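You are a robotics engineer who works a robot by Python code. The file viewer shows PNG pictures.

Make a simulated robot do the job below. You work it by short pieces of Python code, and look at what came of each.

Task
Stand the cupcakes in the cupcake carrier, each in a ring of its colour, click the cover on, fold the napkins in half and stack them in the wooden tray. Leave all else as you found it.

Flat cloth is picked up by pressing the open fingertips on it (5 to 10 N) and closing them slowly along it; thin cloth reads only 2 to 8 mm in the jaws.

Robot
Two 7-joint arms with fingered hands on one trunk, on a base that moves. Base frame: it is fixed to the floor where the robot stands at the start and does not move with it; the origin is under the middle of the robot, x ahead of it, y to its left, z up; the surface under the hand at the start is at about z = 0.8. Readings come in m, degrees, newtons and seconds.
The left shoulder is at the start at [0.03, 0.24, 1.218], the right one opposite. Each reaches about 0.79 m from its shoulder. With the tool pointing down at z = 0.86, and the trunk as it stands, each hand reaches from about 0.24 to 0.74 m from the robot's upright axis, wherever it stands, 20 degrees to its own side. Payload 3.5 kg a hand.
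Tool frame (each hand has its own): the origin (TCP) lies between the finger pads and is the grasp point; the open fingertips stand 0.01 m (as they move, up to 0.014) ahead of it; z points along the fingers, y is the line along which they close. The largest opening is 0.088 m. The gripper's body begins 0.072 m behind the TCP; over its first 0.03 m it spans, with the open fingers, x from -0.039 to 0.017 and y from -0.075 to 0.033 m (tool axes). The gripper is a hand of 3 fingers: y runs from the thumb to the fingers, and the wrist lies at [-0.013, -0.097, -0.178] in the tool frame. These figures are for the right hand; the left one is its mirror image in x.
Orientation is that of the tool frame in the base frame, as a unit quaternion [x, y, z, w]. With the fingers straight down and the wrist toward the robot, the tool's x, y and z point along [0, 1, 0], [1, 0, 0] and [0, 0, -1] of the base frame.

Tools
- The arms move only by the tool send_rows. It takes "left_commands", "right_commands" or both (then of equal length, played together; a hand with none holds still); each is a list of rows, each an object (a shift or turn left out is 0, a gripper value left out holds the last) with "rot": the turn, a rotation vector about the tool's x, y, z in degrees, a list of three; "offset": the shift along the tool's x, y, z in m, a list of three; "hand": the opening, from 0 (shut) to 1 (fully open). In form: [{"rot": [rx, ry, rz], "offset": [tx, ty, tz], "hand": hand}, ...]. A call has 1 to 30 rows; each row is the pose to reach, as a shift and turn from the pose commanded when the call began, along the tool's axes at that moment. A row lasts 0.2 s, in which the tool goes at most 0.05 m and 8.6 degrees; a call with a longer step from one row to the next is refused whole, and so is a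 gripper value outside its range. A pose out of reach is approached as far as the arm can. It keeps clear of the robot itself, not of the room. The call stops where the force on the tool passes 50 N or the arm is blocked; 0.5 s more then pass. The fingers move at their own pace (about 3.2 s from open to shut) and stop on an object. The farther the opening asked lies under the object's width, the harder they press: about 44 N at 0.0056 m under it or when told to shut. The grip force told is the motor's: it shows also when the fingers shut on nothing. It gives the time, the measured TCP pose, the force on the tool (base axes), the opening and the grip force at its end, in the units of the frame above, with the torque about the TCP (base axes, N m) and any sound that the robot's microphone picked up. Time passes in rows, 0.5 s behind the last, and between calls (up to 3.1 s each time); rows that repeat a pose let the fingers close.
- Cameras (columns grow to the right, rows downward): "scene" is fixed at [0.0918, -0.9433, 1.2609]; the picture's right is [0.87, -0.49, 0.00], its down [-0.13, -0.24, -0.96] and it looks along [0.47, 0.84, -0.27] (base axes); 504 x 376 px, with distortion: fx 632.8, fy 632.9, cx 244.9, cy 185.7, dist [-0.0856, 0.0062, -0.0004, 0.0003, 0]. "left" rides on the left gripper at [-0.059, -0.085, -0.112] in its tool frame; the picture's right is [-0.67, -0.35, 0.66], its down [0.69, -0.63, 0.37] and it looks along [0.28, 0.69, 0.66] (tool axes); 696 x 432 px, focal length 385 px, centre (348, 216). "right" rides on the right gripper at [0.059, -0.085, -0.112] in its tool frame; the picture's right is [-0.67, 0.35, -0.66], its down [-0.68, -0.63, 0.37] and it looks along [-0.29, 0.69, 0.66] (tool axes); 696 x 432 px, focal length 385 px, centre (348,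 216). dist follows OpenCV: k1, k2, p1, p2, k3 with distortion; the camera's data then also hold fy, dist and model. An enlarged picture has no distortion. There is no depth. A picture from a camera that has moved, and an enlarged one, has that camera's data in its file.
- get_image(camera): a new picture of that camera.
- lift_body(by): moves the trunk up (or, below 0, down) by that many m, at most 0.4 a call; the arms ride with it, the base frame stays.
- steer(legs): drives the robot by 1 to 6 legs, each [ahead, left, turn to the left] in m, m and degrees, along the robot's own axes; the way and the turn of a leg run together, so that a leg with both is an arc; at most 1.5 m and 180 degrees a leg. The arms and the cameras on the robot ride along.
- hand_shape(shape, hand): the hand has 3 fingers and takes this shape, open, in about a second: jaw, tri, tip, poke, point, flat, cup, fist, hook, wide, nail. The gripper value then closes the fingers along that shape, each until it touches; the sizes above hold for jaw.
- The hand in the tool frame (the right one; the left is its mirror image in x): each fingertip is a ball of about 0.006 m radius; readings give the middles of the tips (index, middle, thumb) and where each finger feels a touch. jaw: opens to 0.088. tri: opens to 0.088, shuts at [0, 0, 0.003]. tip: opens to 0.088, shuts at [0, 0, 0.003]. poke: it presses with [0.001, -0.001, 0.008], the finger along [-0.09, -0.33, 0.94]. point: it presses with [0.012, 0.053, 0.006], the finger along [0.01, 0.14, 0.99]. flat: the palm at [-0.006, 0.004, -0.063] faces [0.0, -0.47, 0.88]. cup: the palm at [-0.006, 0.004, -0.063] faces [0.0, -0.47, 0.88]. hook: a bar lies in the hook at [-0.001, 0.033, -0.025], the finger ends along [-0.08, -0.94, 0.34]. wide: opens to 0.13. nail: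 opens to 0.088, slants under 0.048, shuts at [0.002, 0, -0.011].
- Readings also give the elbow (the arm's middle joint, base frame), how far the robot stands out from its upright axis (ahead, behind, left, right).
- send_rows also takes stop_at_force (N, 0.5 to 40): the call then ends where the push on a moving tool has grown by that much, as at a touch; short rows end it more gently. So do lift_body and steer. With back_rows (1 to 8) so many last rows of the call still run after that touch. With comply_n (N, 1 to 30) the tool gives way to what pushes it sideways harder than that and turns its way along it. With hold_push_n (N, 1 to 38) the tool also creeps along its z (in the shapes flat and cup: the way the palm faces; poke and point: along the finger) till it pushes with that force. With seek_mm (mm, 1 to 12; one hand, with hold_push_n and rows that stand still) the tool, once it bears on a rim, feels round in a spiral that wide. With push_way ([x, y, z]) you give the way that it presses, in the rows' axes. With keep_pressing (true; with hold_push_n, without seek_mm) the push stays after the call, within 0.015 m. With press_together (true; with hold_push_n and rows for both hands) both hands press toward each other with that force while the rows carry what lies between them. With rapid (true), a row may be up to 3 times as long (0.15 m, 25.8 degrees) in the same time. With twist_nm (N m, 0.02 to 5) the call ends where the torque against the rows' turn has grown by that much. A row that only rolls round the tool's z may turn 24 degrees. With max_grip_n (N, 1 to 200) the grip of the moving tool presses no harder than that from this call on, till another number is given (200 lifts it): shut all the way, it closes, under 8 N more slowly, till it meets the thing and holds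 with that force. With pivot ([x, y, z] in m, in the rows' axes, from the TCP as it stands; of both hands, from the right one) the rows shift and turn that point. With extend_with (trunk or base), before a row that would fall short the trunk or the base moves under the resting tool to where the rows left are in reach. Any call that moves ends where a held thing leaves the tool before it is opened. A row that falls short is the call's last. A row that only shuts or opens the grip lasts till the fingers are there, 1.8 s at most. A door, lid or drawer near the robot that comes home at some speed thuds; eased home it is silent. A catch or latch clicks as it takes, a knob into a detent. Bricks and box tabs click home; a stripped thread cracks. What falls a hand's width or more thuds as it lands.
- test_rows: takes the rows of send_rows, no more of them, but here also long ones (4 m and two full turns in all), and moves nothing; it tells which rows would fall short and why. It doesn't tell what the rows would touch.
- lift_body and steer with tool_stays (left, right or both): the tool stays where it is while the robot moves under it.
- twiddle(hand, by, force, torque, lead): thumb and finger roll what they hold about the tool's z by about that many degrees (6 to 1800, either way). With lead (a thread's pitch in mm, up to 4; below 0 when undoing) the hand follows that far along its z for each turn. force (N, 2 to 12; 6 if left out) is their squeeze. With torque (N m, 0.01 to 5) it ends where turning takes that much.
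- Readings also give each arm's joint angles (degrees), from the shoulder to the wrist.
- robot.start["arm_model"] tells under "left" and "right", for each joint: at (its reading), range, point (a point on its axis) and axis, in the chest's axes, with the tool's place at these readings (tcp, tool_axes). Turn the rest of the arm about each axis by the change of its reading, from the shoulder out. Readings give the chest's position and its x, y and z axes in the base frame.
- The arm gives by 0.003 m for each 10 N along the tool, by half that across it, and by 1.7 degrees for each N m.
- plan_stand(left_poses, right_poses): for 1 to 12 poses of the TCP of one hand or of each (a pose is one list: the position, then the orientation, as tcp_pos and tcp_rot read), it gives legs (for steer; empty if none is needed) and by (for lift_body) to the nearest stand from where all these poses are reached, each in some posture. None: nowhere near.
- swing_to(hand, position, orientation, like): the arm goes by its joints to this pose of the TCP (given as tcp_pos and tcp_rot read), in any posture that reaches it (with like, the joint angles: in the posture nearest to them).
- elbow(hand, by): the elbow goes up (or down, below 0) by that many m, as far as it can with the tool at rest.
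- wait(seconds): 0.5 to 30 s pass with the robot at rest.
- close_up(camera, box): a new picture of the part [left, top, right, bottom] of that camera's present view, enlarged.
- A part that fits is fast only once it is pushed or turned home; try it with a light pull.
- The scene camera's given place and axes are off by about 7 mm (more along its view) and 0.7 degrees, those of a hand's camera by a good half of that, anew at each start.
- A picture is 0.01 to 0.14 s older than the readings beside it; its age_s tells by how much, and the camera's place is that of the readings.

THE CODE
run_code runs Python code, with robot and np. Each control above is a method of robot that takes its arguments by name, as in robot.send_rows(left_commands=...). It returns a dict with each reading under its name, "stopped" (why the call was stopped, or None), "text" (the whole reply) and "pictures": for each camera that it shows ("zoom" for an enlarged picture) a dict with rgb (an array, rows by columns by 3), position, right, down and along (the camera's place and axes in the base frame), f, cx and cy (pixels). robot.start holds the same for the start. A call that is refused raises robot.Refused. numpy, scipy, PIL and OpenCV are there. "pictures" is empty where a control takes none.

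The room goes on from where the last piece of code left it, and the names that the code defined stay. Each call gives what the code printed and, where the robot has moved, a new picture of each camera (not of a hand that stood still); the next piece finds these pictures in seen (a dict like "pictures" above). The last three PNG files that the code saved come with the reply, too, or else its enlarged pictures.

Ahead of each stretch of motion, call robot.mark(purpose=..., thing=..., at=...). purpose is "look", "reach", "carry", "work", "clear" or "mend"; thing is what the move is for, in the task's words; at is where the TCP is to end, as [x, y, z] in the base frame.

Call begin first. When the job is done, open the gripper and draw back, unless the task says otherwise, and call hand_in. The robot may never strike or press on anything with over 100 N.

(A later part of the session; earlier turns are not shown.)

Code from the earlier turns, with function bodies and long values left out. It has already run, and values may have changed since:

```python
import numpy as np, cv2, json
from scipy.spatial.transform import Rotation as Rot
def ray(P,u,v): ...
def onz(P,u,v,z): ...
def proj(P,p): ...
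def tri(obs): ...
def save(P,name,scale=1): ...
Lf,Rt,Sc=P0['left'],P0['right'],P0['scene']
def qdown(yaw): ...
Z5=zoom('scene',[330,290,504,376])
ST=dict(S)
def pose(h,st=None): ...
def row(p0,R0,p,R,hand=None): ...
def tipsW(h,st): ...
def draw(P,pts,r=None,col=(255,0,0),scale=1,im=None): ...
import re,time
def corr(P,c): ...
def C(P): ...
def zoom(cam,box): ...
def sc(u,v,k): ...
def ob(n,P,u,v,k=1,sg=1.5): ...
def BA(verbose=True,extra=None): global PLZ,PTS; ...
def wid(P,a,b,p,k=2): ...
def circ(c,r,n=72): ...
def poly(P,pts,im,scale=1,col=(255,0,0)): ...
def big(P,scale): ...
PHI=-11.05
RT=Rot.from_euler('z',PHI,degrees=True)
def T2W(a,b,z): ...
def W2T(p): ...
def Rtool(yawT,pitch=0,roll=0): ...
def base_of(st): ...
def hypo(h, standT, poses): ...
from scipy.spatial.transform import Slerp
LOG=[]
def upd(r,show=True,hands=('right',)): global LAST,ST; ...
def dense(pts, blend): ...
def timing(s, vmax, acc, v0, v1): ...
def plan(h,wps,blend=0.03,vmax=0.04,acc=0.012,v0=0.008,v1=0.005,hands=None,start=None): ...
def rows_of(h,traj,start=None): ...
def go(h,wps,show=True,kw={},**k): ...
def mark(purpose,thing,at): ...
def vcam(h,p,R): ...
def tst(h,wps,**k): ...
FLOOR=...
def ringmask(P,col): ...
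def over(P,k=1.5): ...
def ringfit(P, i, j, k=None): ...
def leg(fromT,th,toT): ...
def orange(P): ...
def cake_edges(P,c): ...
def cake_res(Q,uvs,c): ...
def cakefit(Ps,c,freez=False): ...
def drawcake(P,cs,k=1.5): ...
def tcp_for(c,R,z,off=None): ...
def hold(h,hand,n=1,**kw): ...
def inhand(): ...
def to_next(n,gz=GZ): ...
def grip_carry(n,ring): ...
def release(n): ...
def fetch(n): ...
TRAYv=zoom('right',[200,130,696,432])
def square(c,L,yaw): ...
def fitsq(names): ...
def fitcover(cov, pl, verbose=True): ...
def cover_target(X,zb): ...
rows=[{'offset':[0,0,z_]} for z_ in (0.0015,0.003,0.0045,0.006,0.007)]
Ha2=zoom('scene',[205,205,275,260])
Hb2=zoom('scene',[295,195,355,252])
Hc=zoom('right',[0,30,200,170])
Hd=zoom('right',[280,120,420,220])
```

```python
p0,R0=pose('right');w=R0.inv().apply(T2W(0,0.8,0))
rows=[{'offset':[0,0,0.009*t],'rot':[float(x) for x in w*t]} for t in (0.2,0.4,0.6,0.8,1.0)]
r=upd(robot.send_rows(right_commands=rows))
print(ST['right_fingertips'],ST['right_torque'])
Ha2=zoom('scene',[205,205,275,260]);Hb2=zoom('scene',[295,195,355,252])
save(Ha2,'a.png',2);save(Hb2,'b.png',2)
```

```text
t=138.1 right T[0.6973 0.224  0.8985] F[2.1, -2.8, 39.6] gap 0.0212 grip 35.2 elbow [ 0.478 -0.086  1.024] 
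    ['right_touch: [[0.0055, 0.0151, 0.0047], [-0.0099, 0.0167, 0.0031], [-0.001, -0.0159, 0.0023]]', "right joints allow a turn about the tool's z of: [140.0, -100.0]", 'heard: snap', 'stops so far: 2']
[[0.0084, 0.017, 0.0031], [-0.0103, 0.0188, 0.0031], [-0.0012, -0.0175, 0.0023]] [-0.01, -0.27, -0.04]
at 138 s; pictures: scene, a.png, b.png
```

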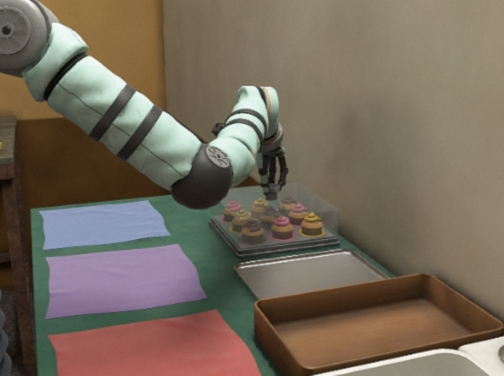

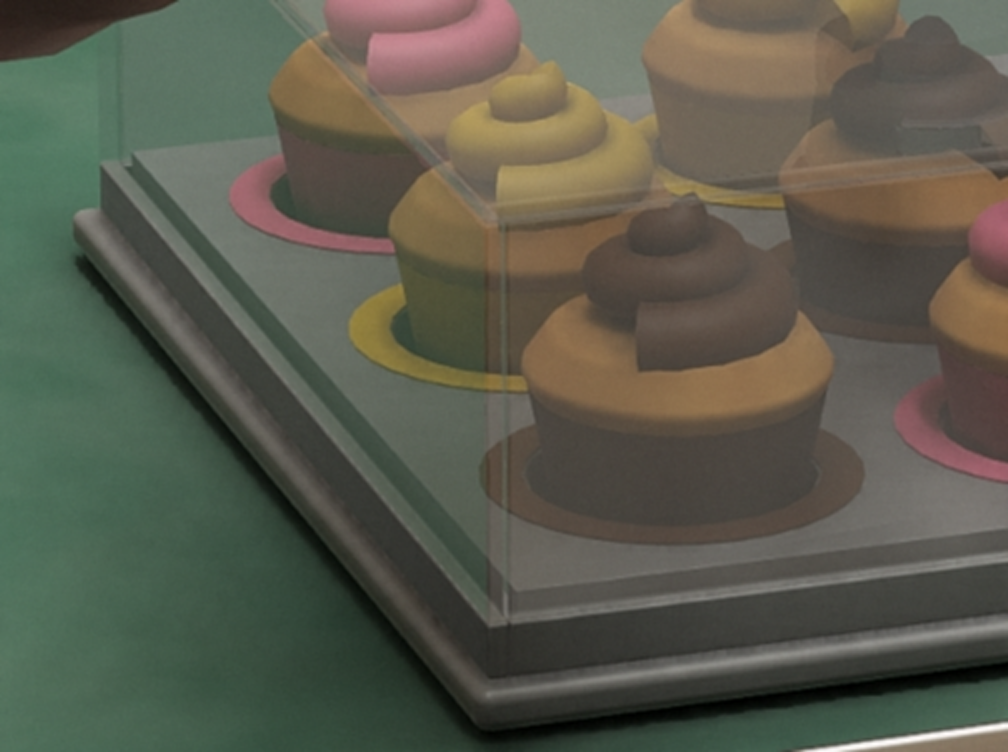

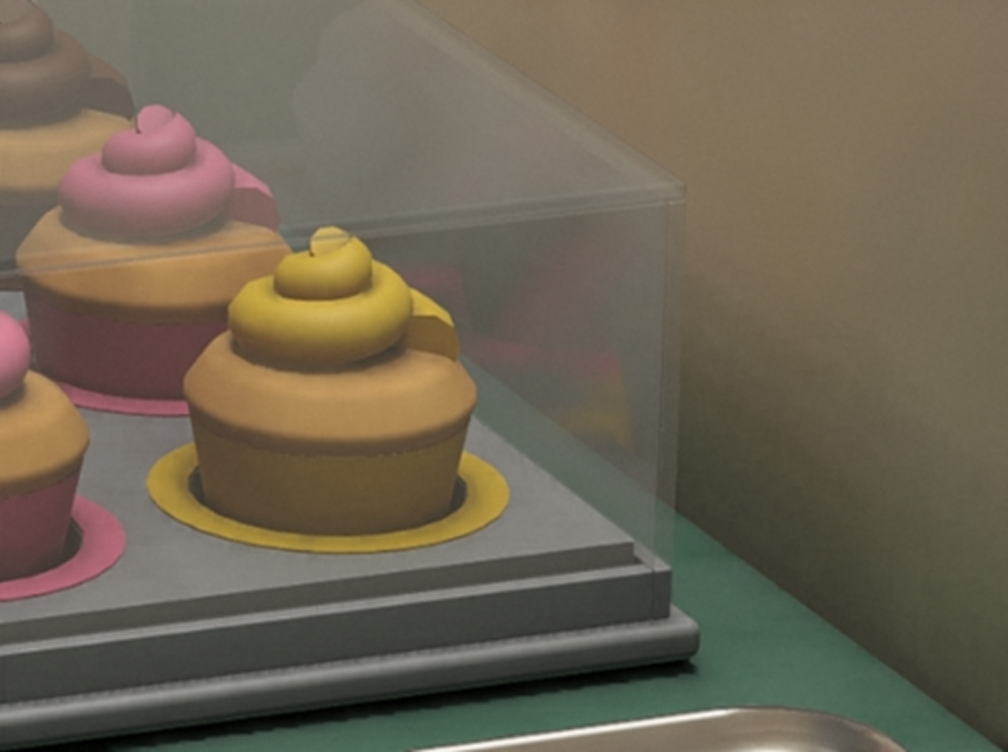

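```python
mark('work','cover',pose('right')[0]+[0,0,0.003])
rows=[{'offset':[0,0,-z_]} for z_ in (0.007,0.015,0.022,0.026,0.028)]
r=upd(robot.send_rows(right_commands=rows,max_grip_n=20))
print(ST['right_fingertips'],ST['right_torque'])
Ha2=zoom('scene',[205,205,275,260]);Hb2=zoom('scene',[295,195,355,252])
save(Ha2,'a.png',2);save(Hb2,'b.png',2)
```

```text
t=139.5 right T[0.6991 0.2234 0.9026] F[-2.9, 1.4, -7.1] gap 0.02 grip 20.6 elbow [ 0.482 -0.089  1.029] 
    ['right_touch: [[0.0057, 0.0134, 0.004], [-0.0092, 0.0166, 0.0046], [-0.0019, -0.0153, 0.0028]]', "right joints allow a turn about the tool's z of: [140.0, -110.0]", 'stops so far: 2']
[[0.0083, 0.0162, 0.0042], [-0.0101, 0.0189, 0.004], [-0.0022, -0.0186, 0.0015]] [-0.09, -0.35, -0.03]
at 139 s; pictures: scene, right, left, a.png, b.png
```

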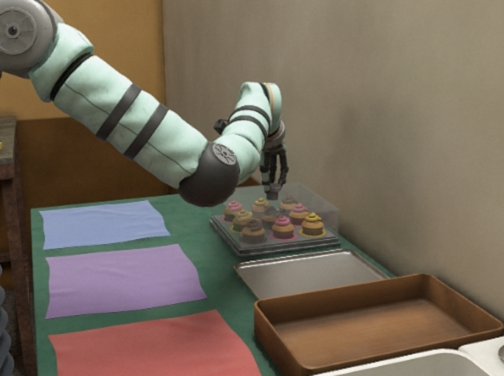

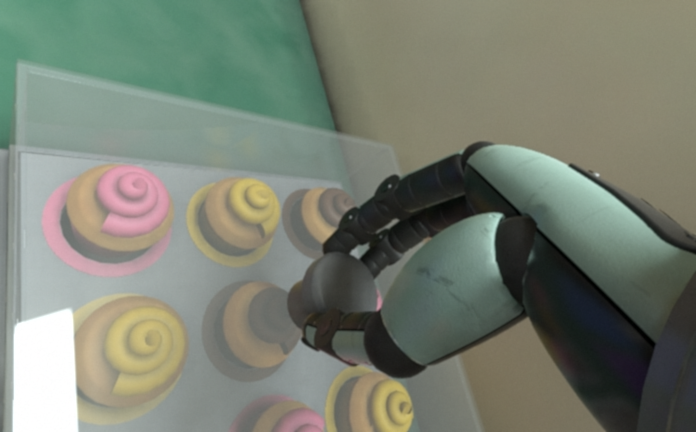

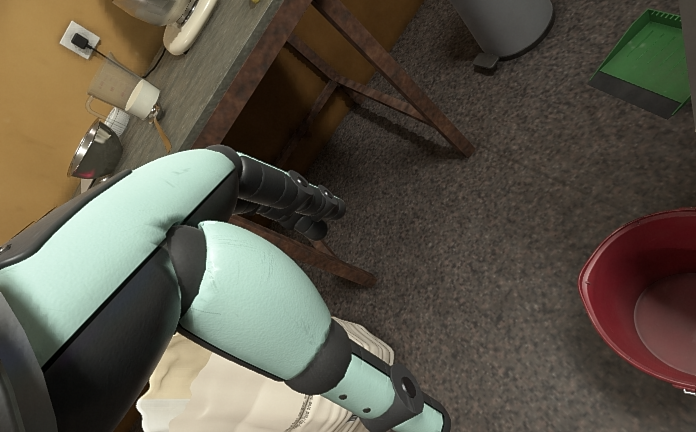

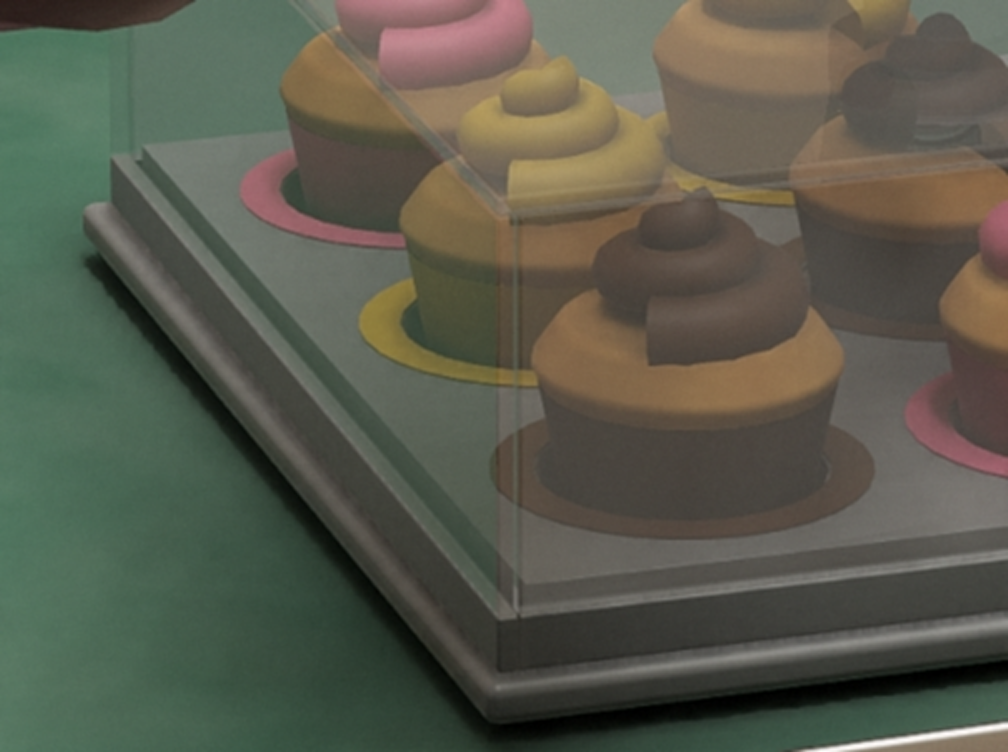

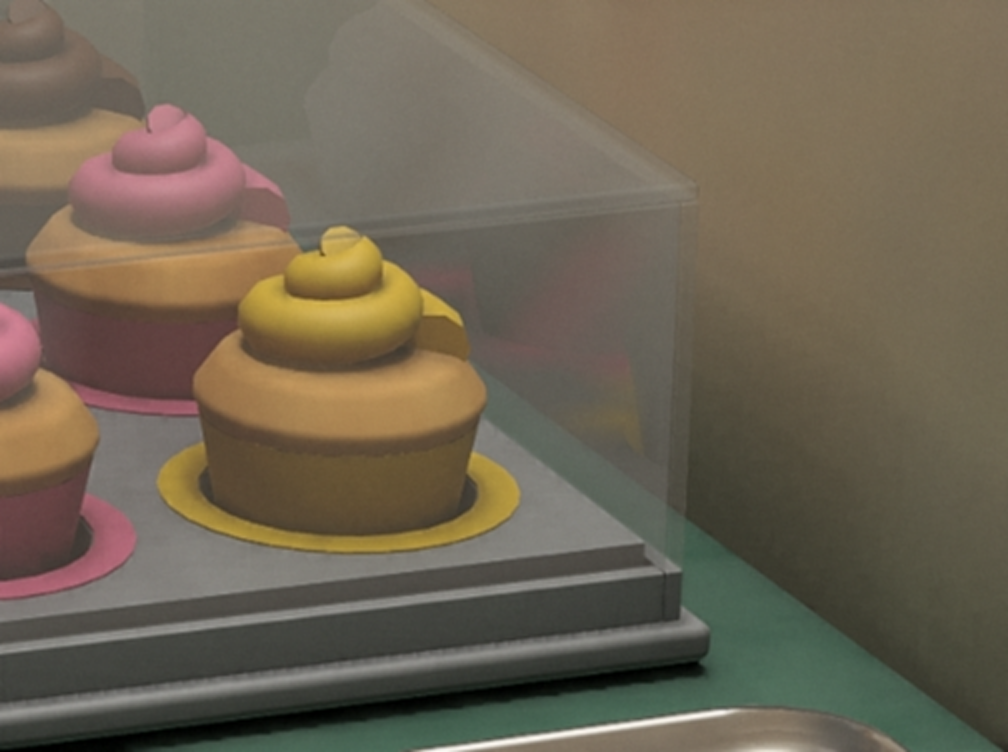

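```python
mark('clear','cover',pose('right')[0]+[0,0,0.04])
r=upd(robot.send_rows(right_commands=[{'offset':[0,0,0.002]},{'offset':[0,0,0.004]},{'offset':[0,0,0.004],'hand':0.55}]))
NS=zoom('scene',[10,180,290,376])
def ortho(P,a0=0.2,a1=0.9,b0=-0.45,b1=0.6,z=0.802,res=0.001):
    Q=C(P);A,B=np.meshgrid(np.arange(a1,a0,-res),np.arange(b1,b0,-res),indexing='ij')
    W=RT.apply(np.c_[A.ravel(),B.ravel(),np.full(A.size,z)])-Q['position'];al=W@Q['along']
    x=W@Q['right']/al;y=W@Q['down']/al
    if 'dist' in Q:
        k1,k2=Q['dist'][:2];r2=x*x+y*y;f=1+k1*r2+k2*r2*r2;x=np.where(r2<1,x*f,9);y=y*f
    u=np.where(al>0,Q['cx']+Q['f']*x,-9);v=Q['cy']+Q['f']*y
    return cv2.remap(P['rgb'],u.reshape(A.shape).astype(np.float32),v.reshape(A.shape).astype(np.float32),cv2.INTER_LINEAR)
def grid(im,a0,a1,b0,b1,res=0.001,step=0.05):
    im=im.copy()
    for a in np.arange(np.ceil(a0/step)*step,a1,step):
        y=int(round((a1-a)/res));cv2.line(im,(0,y),(12,y),(255,255,255),1);cv2.putText(im,f'{a:.2f}',(14,y+4),0,0.4,(255,255,0),1)
    for b in np.arange(np.ceil(b0/step)*step,b1,step):
        x=int(round((b1-b)/res));cv2.line(im,(x,0),(x,12),(255,255,255),1);cv2.putText(im,f'{b:.2f}',(x-16,26),0,0.4,(255,255,0),1)
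    return im
box=(0.2,0.6,-0.4,0.6)
save(np.vstack([grid(ortho(NS,*box),*box),grid(ortho(FLOOR,*box),*box)]),'a.png')
save(TRAYv,'b.png',1.5)
B1=zoom('scene',[0,250,60,376]);save(B1,'c.png',2)
```

```text
t=141.3 right T[0.6992 0.2236 0.9003] F[-1.4, -0.2, 1.1] gap 0.048 grip 0.0 elbow [ 0.481 -0.088  1.028] 
    ["right joints allow a turn about the tool's z of: [140.0, -110.0]", 'stops so far: 2']
at 141 s; pictures: scene, right, a.png, b.png, c.png
```

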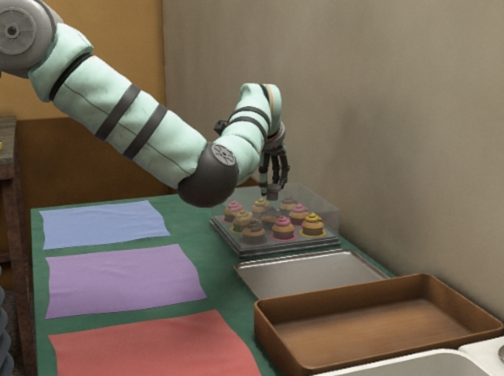

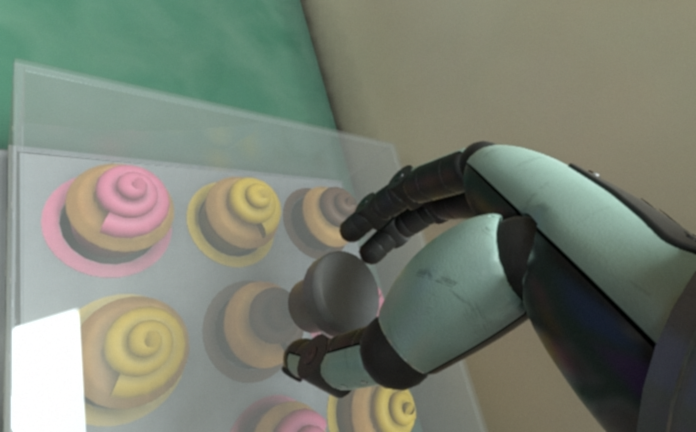

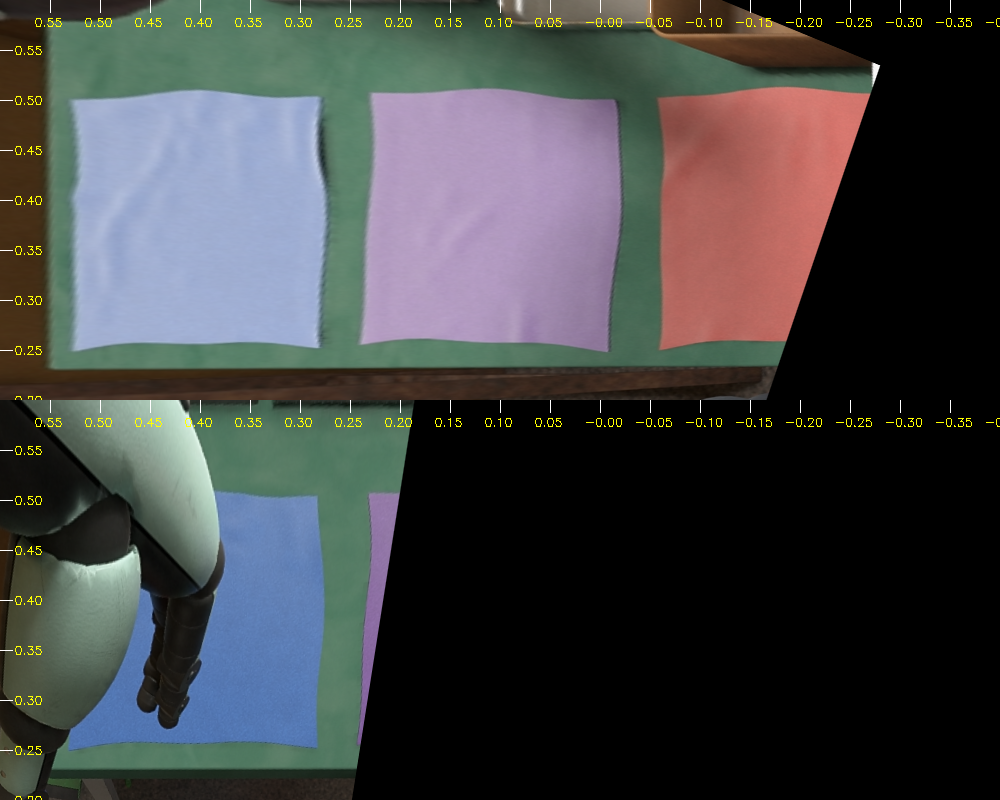

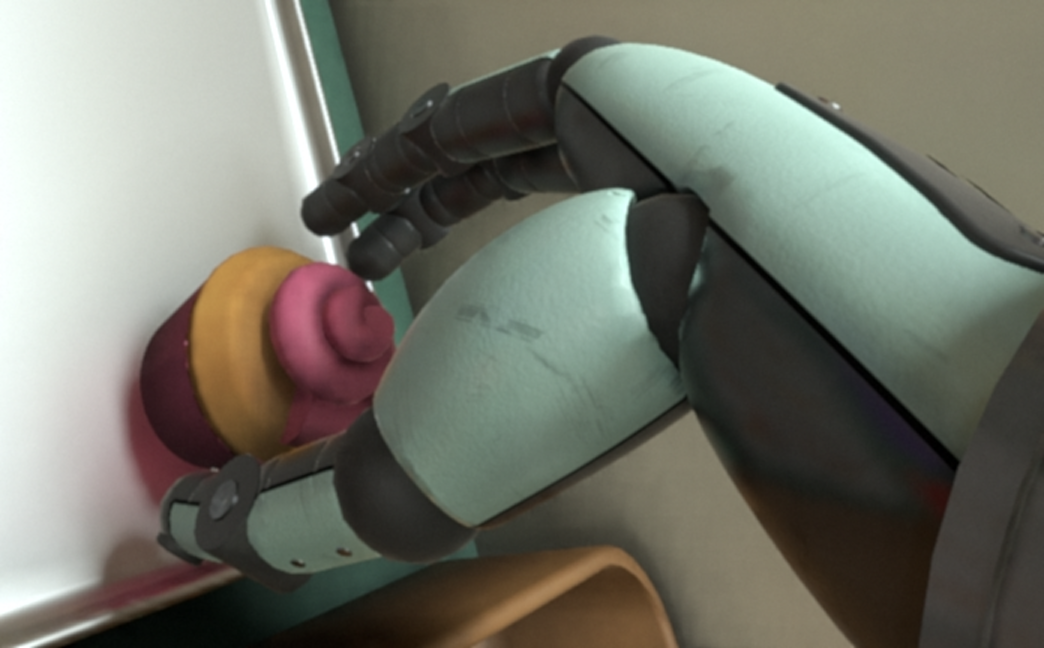

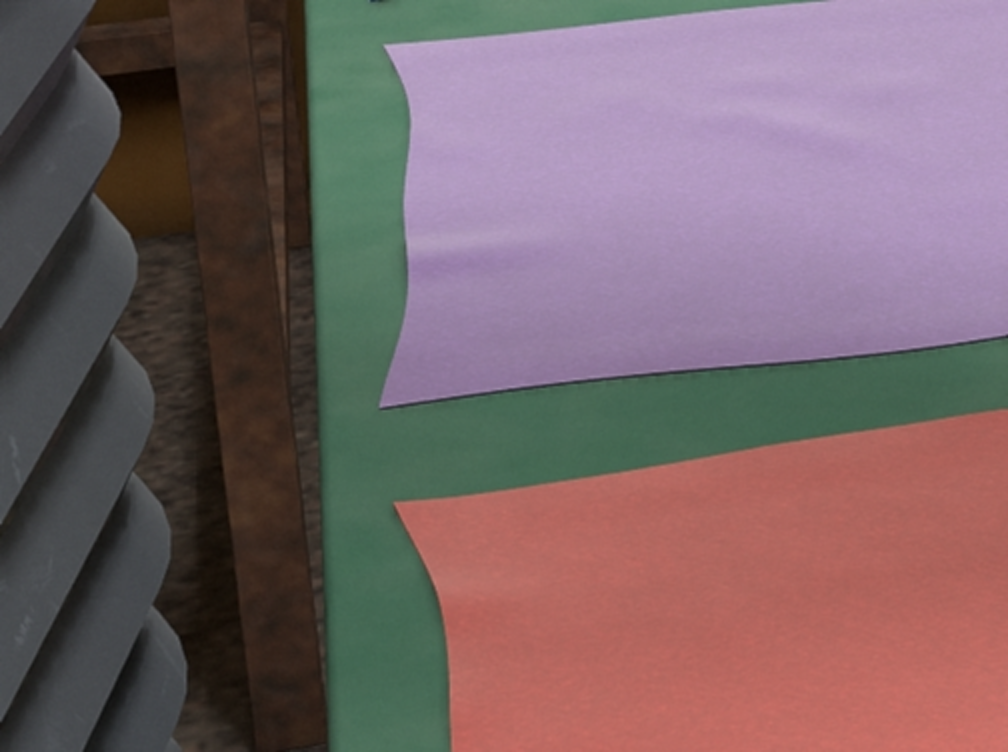

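```python
bp,bR=base_of(ST);print('base',W2T(bp))
for u,v in [(120,120),(137,265),(154,405),(170,540),(187,675)]:
    o,d=ray(C(B1),*sc(u,v,2));t=((bp[:2]-o[:2])@d[:2])/(d[:2]@d[:2]);print('trunk edge',W2T(o+t*d))
print('tray FL rim',W2T(tri([(C(TRAYv),*sc(612,548,1.5)),(C(Z5),*sc(530,127,2))])[0]))
for zz in (0.88,0.9,0.92): print('basin',zz,[W2T(onz(C(Z5),*sc(u,v,2),zz)).round(3)[:2] for u,v in ((0,682),(640,558),(930,700))],'R',[W2T(onz(C(Rt),u,v,zz)).round(3)[:2] for u,v in ((541,378),(560,376),(535,425))])
def Rn(h,yaw=72,tau=12):
    s=1 if h=='right' else -1
    # lean about the table's lateral axis, then pitch so that thumb and index stand level
    Rr=RT*Rot.from_euler('y',-tau,degrees=True)*RT.inv()*Rtool(s*yaw)
    tips=np.array([[s*0.005,0.03,0.004],[0,-0.031,0.003]])
    best=min(np.arange(-10,10,0.05),key=lambda q:abs(np.diff((Rr*Rot.from_euler('x',q,degrees=True)).apply(tips)[:,2])[0]))
    return Rr*Rot.from_euler('x',best,degrees=True)
for h in('right','left'):print(h,RT.inv().apply(Rn(h).apply([0,0,1])),RT.inv().apply(Rn(h).apply([0,1,0])))
def hyp2(stand,dz,name,pr,pl,yaw=72,tau=12):
    out=[]
    for h,p in(('right',pr),('left',pl)):
        t=hypo(h,stand,[(T2W(p[0],p[1],p[2]+dz),Rn(h,yaw,tau))]);out.append('ok' if 'every row' in t else t[t.find('(row 1:')+8:][:110])
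    print(name,stand,dz,out)
for dz in (0,0.06):
    hyp2((0.015,-0.035,48),dz,'blue',(0.465,0.403,0.81),(0.295,0.403,0.81))
    hyp2((0.015,-0.035,48),dz,'blue up',(0.465,0.403,1.03),(0.295,0.403,1.03))
    hyp2((0.035,-0.2,20),dz,'tray end',(0.76,-0.19,0.82),(0.59,-0.19,0.82))
    hyp2((0.035,-0.2,20),dz,'tray start',(0.76,-0.31,0.93),(0.59,-0.31,0.93))
    hyp2((0.035,-0.2,20),dz,'purple',(0.465,0.107,0.81),(0.295,0.113,0.81))
    hyp2((-0.06,-0.2,20),dz,'red',(0.465,-0.185,0.81),(0.295,-0.185,0.81))
```

```text
base [0.0107 0.0086 0.    ]
trunk edge [0.193  0.0233 0.8765]
trunk edge [0.1928 0.0233 0.836 ]
trunk edge [0.1927 0.0233 0.7959]
trunk edge [0.1925 0.0233 0.7564]
trunk edge [0.1925 0.0233 0.7159]
tray FL rim [ 0.8177 -0.1385  0.8483]
basin 0.88 [array([ 0.538, -0.38 ]), array([ 0.679, -0.381]), array([ 0.7  , -0.441])] R [array([ 0.635, -0.286]), array([ 0.666, -0.317]), array([ 0.586, -0.286])]
basin 0.9 [array([ 0.524, -0.408]), array([ 0.657, -0.409]), array([ 0.677, -0.466])] R [array([ 0.603, -0.254]), array([ 0.63 , -0.281]), array([ 0.56 , -0.254])]
basin 0.92 [array([ 0.51 , -0.435]), array([ 0.636, -0.437]), array([ 0.655, -0.49 ])] R [array([ 0.57 , -0.221]), array([ 0.594, -0.244]), array([ 0.533, -0.221])]
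right [ 0.198  -0.0307 -0.9797] [0.3088 0.9506 0.0326]
left [ 0.198   0.0307 -0.9797] [ 0.3088 -0.9506  0.0326]
blue (0.015, -0.035, 48) 0 ['ok', 'ok']
blue up (0.015, -0.035, 48) 0 ['ok', 'ok']
tray end (0.035, -0.2, 20) 0 ['the arm is stretched; short by 0.019 m and 3.0 degrees; the last pose is in reach with the trunk moved by -0.1', 'the arm is stretched; short by 0.009 m and 2.0 degrees; the last pose is in reach with the trunk moved by -0.1']
tray start (0.035, -0.2, 20) 0 ['ok', "the arm would meet the robot's body; short by 0.025 m and 4.0 degrees; the last pose is in reach with the trun"]
purple (0.035, -0.2, 20) 0 ['ok', 'ok']
red (-0.06, -0.2, 20) 0 ['ok', 'ok']
blue (0.015, -0.035, 48) 0.06 ['ok', 'ok']
blue up (0.015, -0.035, 48) 0.06 ['ok', 'ok']
tray end (0.035, -0.2, 20) 0.06 ['ok', 'ok']
tray start (0.035, -0.2, 20) 0.06 ['ok', "the arm would meet the robot's body; short by 0.018 m and 3.0 degrees; no clear posture reaches the last pose "]
purple (0.035, -0.2, 20) 0.06 ['ok', 'ok']
red (-0.06, -0.2, 20) 0.06 ['ok', 'ok']
at 141 s; pictures: scene
```

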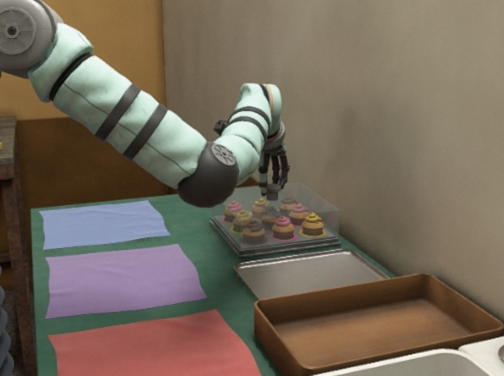

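```python
def hyp3(stand,dz,h,pts,yaw=72,tau=12):
    t=hypo(h,stand,[(T2W(p[0],p[1],p[2]+dz),Rn(h,yaw,tau)) for p in pts])
    if 'every row' in t:return 'ok'
    m=re.search(r'\((row \d+): (.*?); short by ([\d.]+)',t);return ' '.join(m.groups()) if m else t[:90]
for dz,a in((0.1,0.04),):
  for th in (5,12,20):
    for b in (-0.2,-0.24,-0.28):
        print(dz,a,th,b,'| R',hyp3((a,b,th),dz,'right',[(0.765,-0.2,1.0),(0.765,-0.31,0.92),(0.765,-0.19,0.82)]),'| L',hyp3((a,b,th),dz,'left',[(0.595,-0.2,1.0),(0.595,-0.31,0.92),(0.595,-0.19,0.82)]),
          '| purple',hyp3((a,b,th),dz,'right',[(0.465,0.107,0.9),(0.465,0.107,0.81)]),hyp3((a,b,th),dz,'left',[(0.295,0.11,0.9),(0.295,0.11,0.81)]))
```

```text
0.1 0.04 5 -0.2 | R row 1 the arm is stretched 0.034 | L ok | purple ok row 1 joint 4 at its end (1 is at the shoulder) 0.108
0.1 0.04 5 -0.24 | R row 1 the arm is stretched 0.048 | L ok | purple row 1 the arm would meet the robot's body 0.026 row 1 joint 4 at its end (1 is at the shoulder) 0.123
0.1 0.04 5 -0.28 | R row 1 the arm is stretched 0.062 | L ok | purple row 1 the arm would meet the robot's body 0.069 ok
0.1 0.04 12 -0.2 | R row 3 the arm is stretched 0.047 | L ok | purple ok ok
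0.1 0.04 12 -0.24 | R row 1 the arm is stretched 0.01 | L ok | purple ok ok
0.1 0.04 12 -0.28 | R row 1 the arm is stretched 0.026 | L ok | purple row 1 the arm would meet the robot's body 0.029 ok
0.1 0.04 20 -0.2 | R ok | L row 2 the arm would meet the robot's body 0.03 | purple ok ok
0.1 0.04 20 -0.24 | R ok | L ok | purple ok ok
0.1 0.04 20 -0.28 | R row 3 the arm is stretched 0.014 | L ok | purple ok ok
at 141 s; pictures: scene
```

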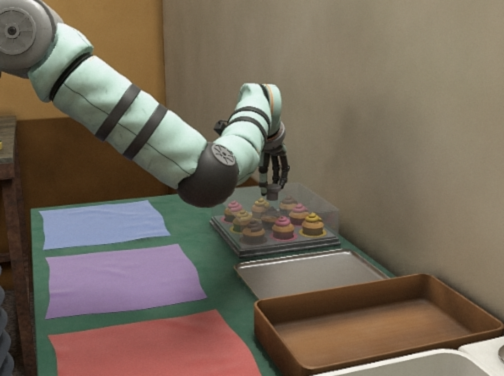

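```python
for yaw,tau in ((68,16),(62,16)):
  for dz,a in((0.08,0.03),):
    for th,b in ((20,-0.24),(24,-0.25),(24,-0.28)):
        k=dict(yaw=yaw,tau=tau)
        print(yaw,tau,dz,a,th,b,'| R',hyp3((a,b,th),dz,'right',[(0.765,-0.2,1.0),(0.765,-0.31,0.92),(0.765,-0.18,0.82)],**k),'| L',hyp3((a,b,th),dz,'left',[(0.595,-0.2,1.0),(0.595,-0.32,0.92),(0.595,-0.19,0.82)],**k),
          '| purple',hyp3((a,b,th),dz,'right',[(0.465,0.107,0.9),(0.465,0.107,0.81)],**k),hyp3((a,b,th),dz,'left',[(0.295,0.11,0.9),(0.295,0.11,0.81)],**k))
  for stand in ((0.005,-0.04,48),(0.005,-0.04,42)):
    print(stand,hyp3(stand,0,'right',[(0.46,0.403,0.9),(0.46,0.403,0.805),(0.46,0.35,1.0)],**k),hyp3(stand,0,'left',[(0.29,0.403,0.9),(0.29,0.403,0.805),(0.29,0.35,1.0)],**k))
```

```text
68 16 0.08 0.03 20 -0.24 | R ok | L ok | purple ok ok
68 16 0.08 0.03 24 -0.25 | R ok | L row 2 the arm would meet the robot's body 0.024 | purple ok ok
68 16 0.08 0.03 24 -0.28 | R ok | L ok | purple ok ok
(0.005, -0.04, 48) ok ok
(0.005, -0.04, 42) row 2 the arm is stretched 0.012 ok
62 16 0.08 0.03 20 -0.24 | R ok | L ok | purple ok ok
62 16 0.08 0.03 24 -0.25 | R ok | L row 2 the arm would meet the robot's body 0.021 | purple ok ok
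62 16 0.08 0.03 24 -0.28 | R ok | L ok | purple ok ok
(0.005, -0.04, 48) ok ok
(0.005, -0.04, 42) row 2 the arm is stretched 0.021 ok
at 141 s; pictures: scene
```

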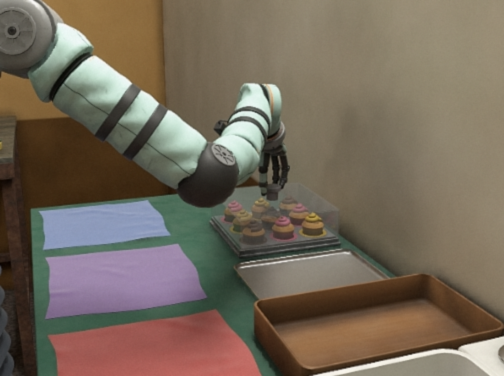

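```python
RR,RL=Rn('right',68,16),Rn('left',68,16)
p,Rc=pose('right')
wps=[(p+[0,0,0.045],Rc),(T2W(0.56,0.34,0.945),Slerp([0,1],Rot.concatenate([Rc,RR]))(0.6)),(T2W(0.461,0.403,0.89),RR)]
t=tst('right',wps,blend=0.035);print(t);assert 'every row' in t[1]
mark('reach','blue napkin',T2W(0.461,0.403,0.81))
go('right',wps,blend=0.035,v0=0.007,hands=[0.55]*3)
CARR=zoom('scene',[195,165,355,275]);save(CARR,'a.png',2)
bp,bR=base_of(ST);bT=W2T(bp);th=ST['robot x, y, heading'][2]-PHI
legs=[leg(bT,th,(0.003,-0.04)),[0,0,50-th]];print(legs)
r=upd(robot.steer(legs=legs,tool_stays='right'),hands=('right','left'))
print(W2T(base_of(ST)[0]),ST['robot x, y, heading'])
B2=zoom('scene',[0,250,60,376]);save(B2,'b.png')
```

```text
(12, 'every row is in reach')
t=144.3 right T[0.46   0.403  0.8903] F[-0.8, -2.6, 1.3] gap 0.0476 grip 0.1 elbow [0.45  0.047 0.991] 
    ["right joints allow a turn about the tool's z of: [130.0, -290.0]", 'stops so far: 2']
[[-0.049156423213901755, -0.0027452455696631997, 0.0], [0, 0, -27.75]]
t=149.9 right T[0.4602 0.4022 0.8905] F[-2.2, 0.0, 1.4] gap 0.0476 grip 0.0 elbow [0.375 0.031 1.048] 
t=149.9 left T[0.0664 0.3637 0.9245] F[-0.5, -0.1, 0.8] gap 0.0876 grip 0.0 elbow [-0.215  0.2    0.929] 
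    ['stops so far: 2']
[ 0.0053 -0.0432  0.    ] [-0.0031, -0.0434, 39.2]
at 150 s; pictures: scene, right, left, a.png, b.png
```

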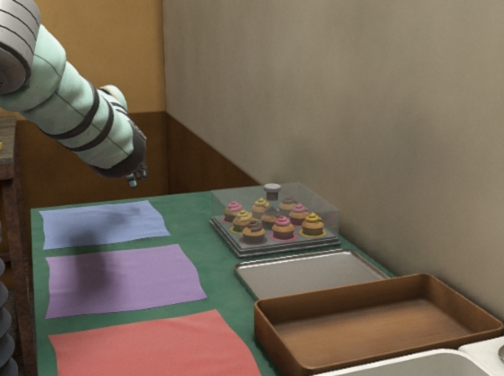

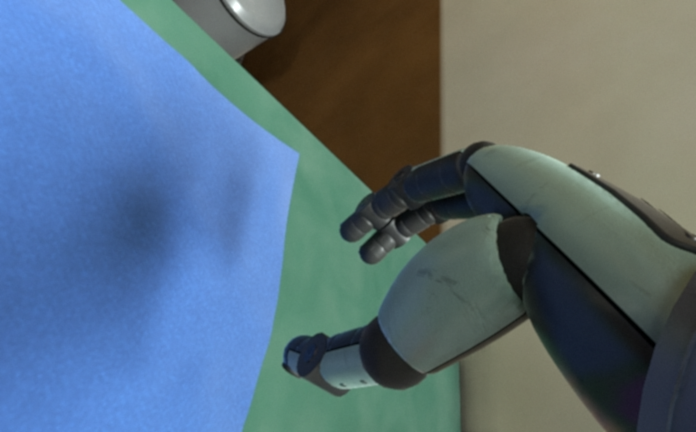

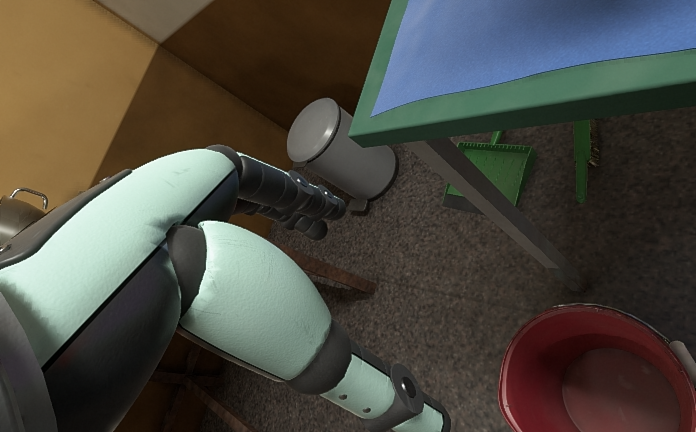

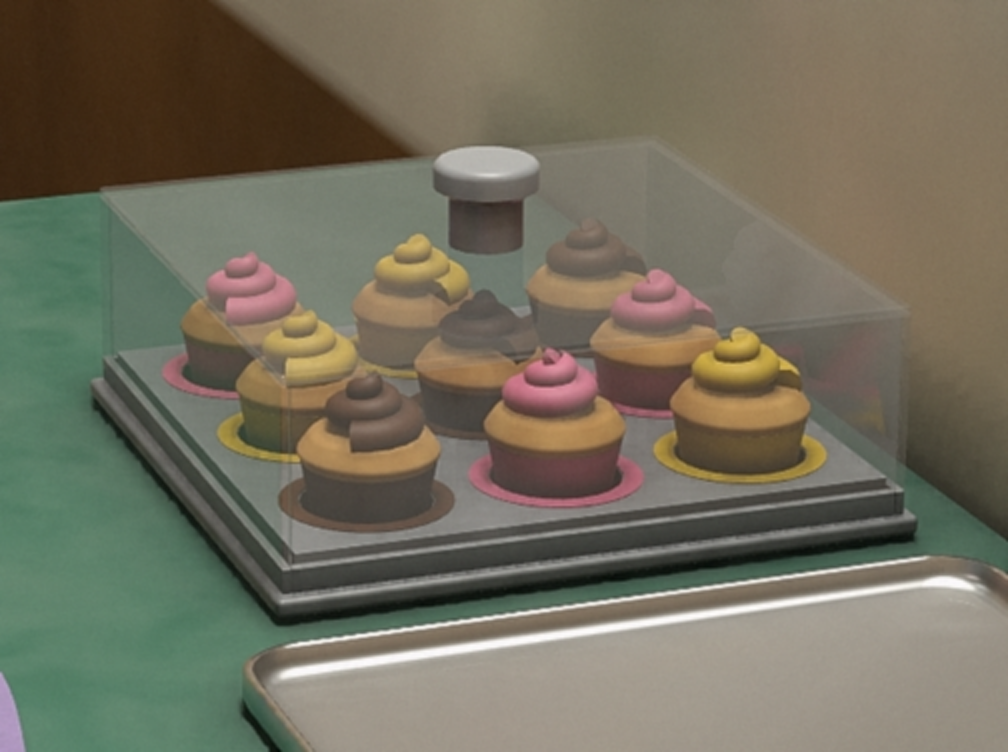

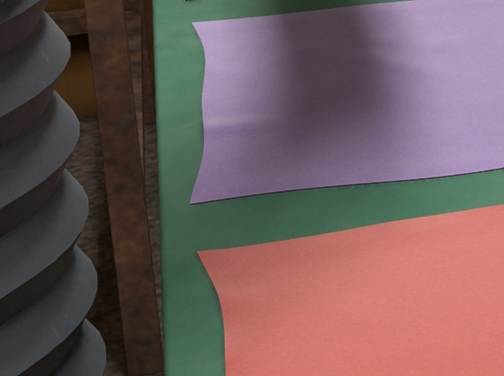

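```python
bp,bR=base_of(ST)
o,d=ray(C(B2),88,215);t=((bp[:2]-o[:2])@d[:2])/(d[:2]@d[:2]);print('trunk edge',W2T(o+t*d),W2T(bp))
NR_=zoom('right',[0,0,696,432]);NL_=zoom('left',[0,0,696,432])
box=(0.2,0.6,0.2,0.6)
save(np.hstack([grid(ortho(NR_,*box),*box),grid(ortho(NL_,*box),*box)]),'a.png',1.5)
def resample(h,tr,n):
    p0,R0=pose(h);Ps=np.array([p0]+[t[0] for t in tr]);sl=Slerp(np.arange(len(tr)+1),Rot.concatenate([R0]+[t[1] for t in tr]))
    out=[]
    for k in range(1,n+1):
        u=min(k*len(tr)/n,len(tr));out.append((np.array([np.interp(u,np.arange(len(Ps)),Ps[:,i]) for i in range(3)]),sl(u),tr[min(int(np.ceil(u-1e-6))-1,len(tr)-1)][2]))
    return out
def plan2(wr,wl,hr=None,hl=None,**k):
    a=plan('right',wr,hands=hr,**k);b=plan('left',wl,hands=hl,**k);n=max(len(a),len(b))
    return resample('right',a,n),resample('left',b,n)
def test2(tr,tl):
    return len(tr),[l[:400] for l in robot.test_rows(right_commands=rows_of('right',tr),left_commands=rows_of('left',tl))['text'].split('\n') if 'fingertips' not in l]
def send2(tr,tl,**kw):
    return upd(robot.send_rows(right_commands=rows_of('right',tr),left_commands=rows_of('left',tl),**kw),True,('right','left'))
def pinch_tcp(h,a,b,z,Rh):
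    s=1 if h=='right' else -1
    return T2W(a,b,z+0.006)-Rh.apply([s*0.0025,0,0.0037])
pr=pinch_tcp('right',0.461,0.403,0.807,RR);pl=pinch_tcp('left',0.289,0.404,0.807,RL)
pL,RcL=pose('left');mid=Slerp([0,1],Rot.concatenate([RcL,RL]))
tr,tl=plan2([(pr,RR)],[(T2W(0.2,0.43,0.91),mid(0.6)),(pl+T2W(-0.015,0.005,0.045),mid(0.95)),(pl,RL)],hl=[0.55]*3,blend=0.05)
print(test2(tr,tl))
```

```text
trunk edge [ 0.2012 -0.0283  0.8139] [ 0.0053 -0.0432  0.    ]
(20, ['every row is in reach'])
at 150 s; pictures: scene, a.png
```

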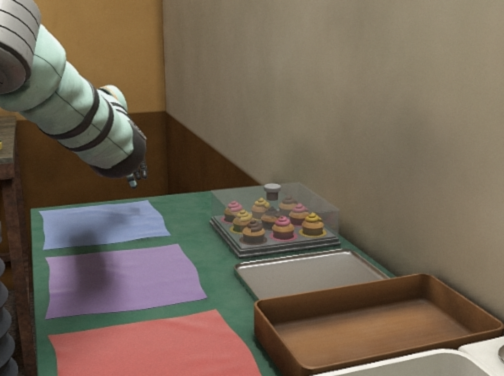

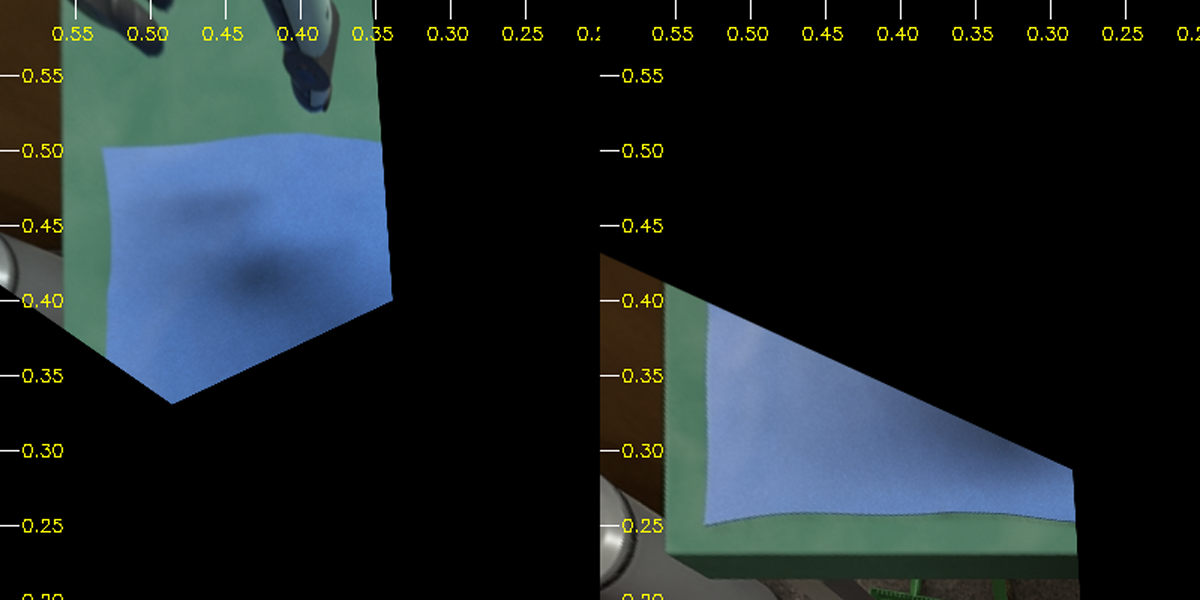

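```python
pr=pinch_tcp('right',0.461,0.405,0.807,RR);pl=pinch_tcp('left',0.289,0.405,0.807,RL)
tr,tl=plan2([(pr,RR)],[(T2W(0.2,0.43,0.91),mid(0.6)),(pl+T2W(-0.015,0.005,0.045),mid(0.95)),(pl,RL)],hl=[0.55]*3,blend=0.05)
mark('reach','blue napkin',pr)
r=send2(tr,tl)
def tipsT():
    for h in('right','left'):print(h,W2T(tipsW(h,ST)).round(4).tolist())
tipsT()
save(zoom('scene',[10,110,220,265]),'a.png',2)
```

```text
t=154.9 right T[0.4634 0.4033 0.8165] F[-1.4, 0.9, 1.9] gap 0.0476 grip 0.1 elbow [0.358 0.037 1.041] 
t=154.9 left T[0.2905 0.406  0.8175] F[0.2, -0.5, 2.0] gap 0.048 grip 0.1 elbow [-0.026  0.338  1.024] 
    ["left joints allow a turn about the tool's z of: [50.0, -100.0]", "right joints allow a turn about the tool's z of: [40.0, -40.0]", 'stops so far: 2']
right [[0.4702, 0.4335, 0.8134], [0.4838, 0.4273, 0.8162], [0.4524, 0.3742, 0.8135]]
left [[0.298, 0.3765, 0.8139], [0.3107, 0.3818, 0.8173], [0.2789, 0.434, 0.8137]]
at 155 s; pictures: scene, right, left, a.png
```

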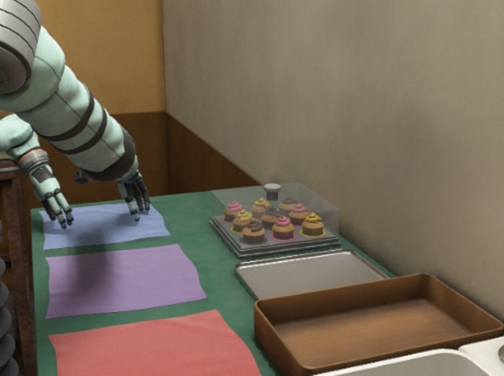

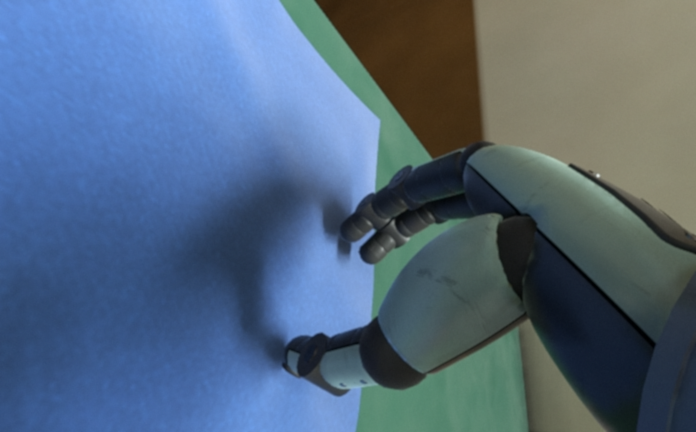

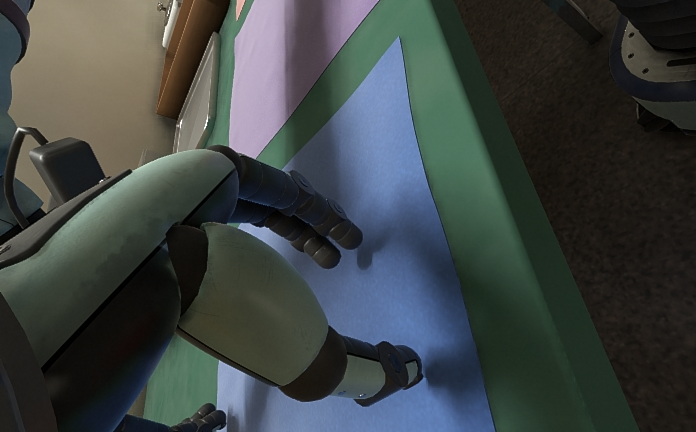

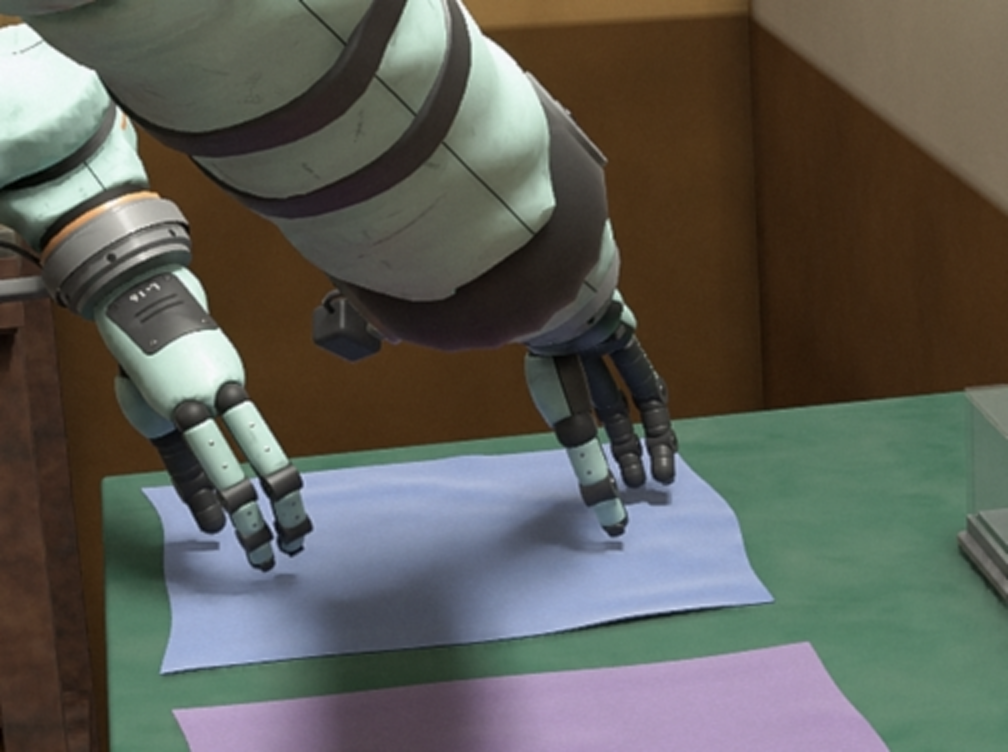

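```python
mark('work','blue napkin',pose('right')[0]-[0,0,0.007])
rows=[{'hand':0.55}]*6
r=upd(robot.send_rows(right_commands=rows,left_commands=rows,hold_push_n=8,max_grip_n=30),hands=('right','left'));tipsT()
ok=all(len(r.get(h+'_touch',[]) or [])>=2 for h in('right','left'))
print(ok)
if ok:
    rows=[{'hand':float(x)} for x in np.linspace(0.52,0,14)]+[{'hand':0.0}]*2
    r=upd(robot.send_rows(right_commands=rows,left_commands=rows,hold_push_n=8,max_grip_n=30),hands=('right','left'));tipsT()
save(zoom('scene',[10,150,190,265]),'a.png',2)
```

```text
t=156.6 right T[0.4649 0.403  0.8107] F[-1.4, 1.2, 5.8] gap 0.0476 grip 0.1 elbow [0.357 0.039 1.043] 
t=156.6 left T[0.2923 0.4065 0.8115] F[-0.8, 0.4, 4.1] gap 0.048 grip 0.1 elbow [-0.022  0.337  1.026] 
    ['left_touch: [-, -, [-0.0027, -0.0334, 0.0097]]', 'right_touch: [-, -, [0.0028, -0.0337, 0.009]]', "left joints allow a turn about the tool's z of: [40.0, -100.0]", "right joints allow a turn about the tool's z of: [40.0, -40.0]", 'stops so far: 2']
right [[0.4716, 0.4332, 0.8076], [0.4853, 0.4269, 0.8104], [0.4535, 0.3749, 0.8076]]
left [[0.2998, 0.377, 0.8079], [0.3126, 0.3822, 0.8113], [0.2808, 0.4345, 0.8077]]
True
t=158.3 right T[0.4655 0.404  0.8107] F[-0.1, 1.3, 4.8] gap 0.0432 grip 0.2 elbow [0.357 0.041 1.044] STOP:stopped in row 3 (left hand): the held thing left the tool; the commanded pose is now the measured one
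t=158.3 left T[0.2934 0.406  0.8106] F[0.2, -0.5, 6.2] gap 0.0364 grip 0.0 elbow [-0.021  0.336  1.026] STOP:stopped in row 3 (left hand): the held thing left the tool; the commanded pose is now the measured one
    ['left_touch: [[-0.0082, 0.0264, 0.0104], -, [-0.0017, -0.0256, 0.0094]]', 'right_touch: [[0.0098, 0.0335, 0.0105], -, [0.0032, -0.0303, 0.0088]]', "left joints allow a turn about the tool's z of: [40.0, -100.0]", "right joints allow a turn about the tool's z of: [40.0, -40.0]", 'stops so far: 2', 'stopped in row 3 (left hand): the held thing left the tool; the commanded pose is now the measured one']
right [[0.4739, 0.4344, 0.8068], [0.4841, 0.4236, 0.8104], [0.4553, 0.3779, 0.8076]]
left [[0.299, 0.3823, 0.8071], [0.311, 0.3863, 0.8108], [0.2856, 0.4269, 0.8075]]
at 158 s; pictures: scene, right, left, a.png
```

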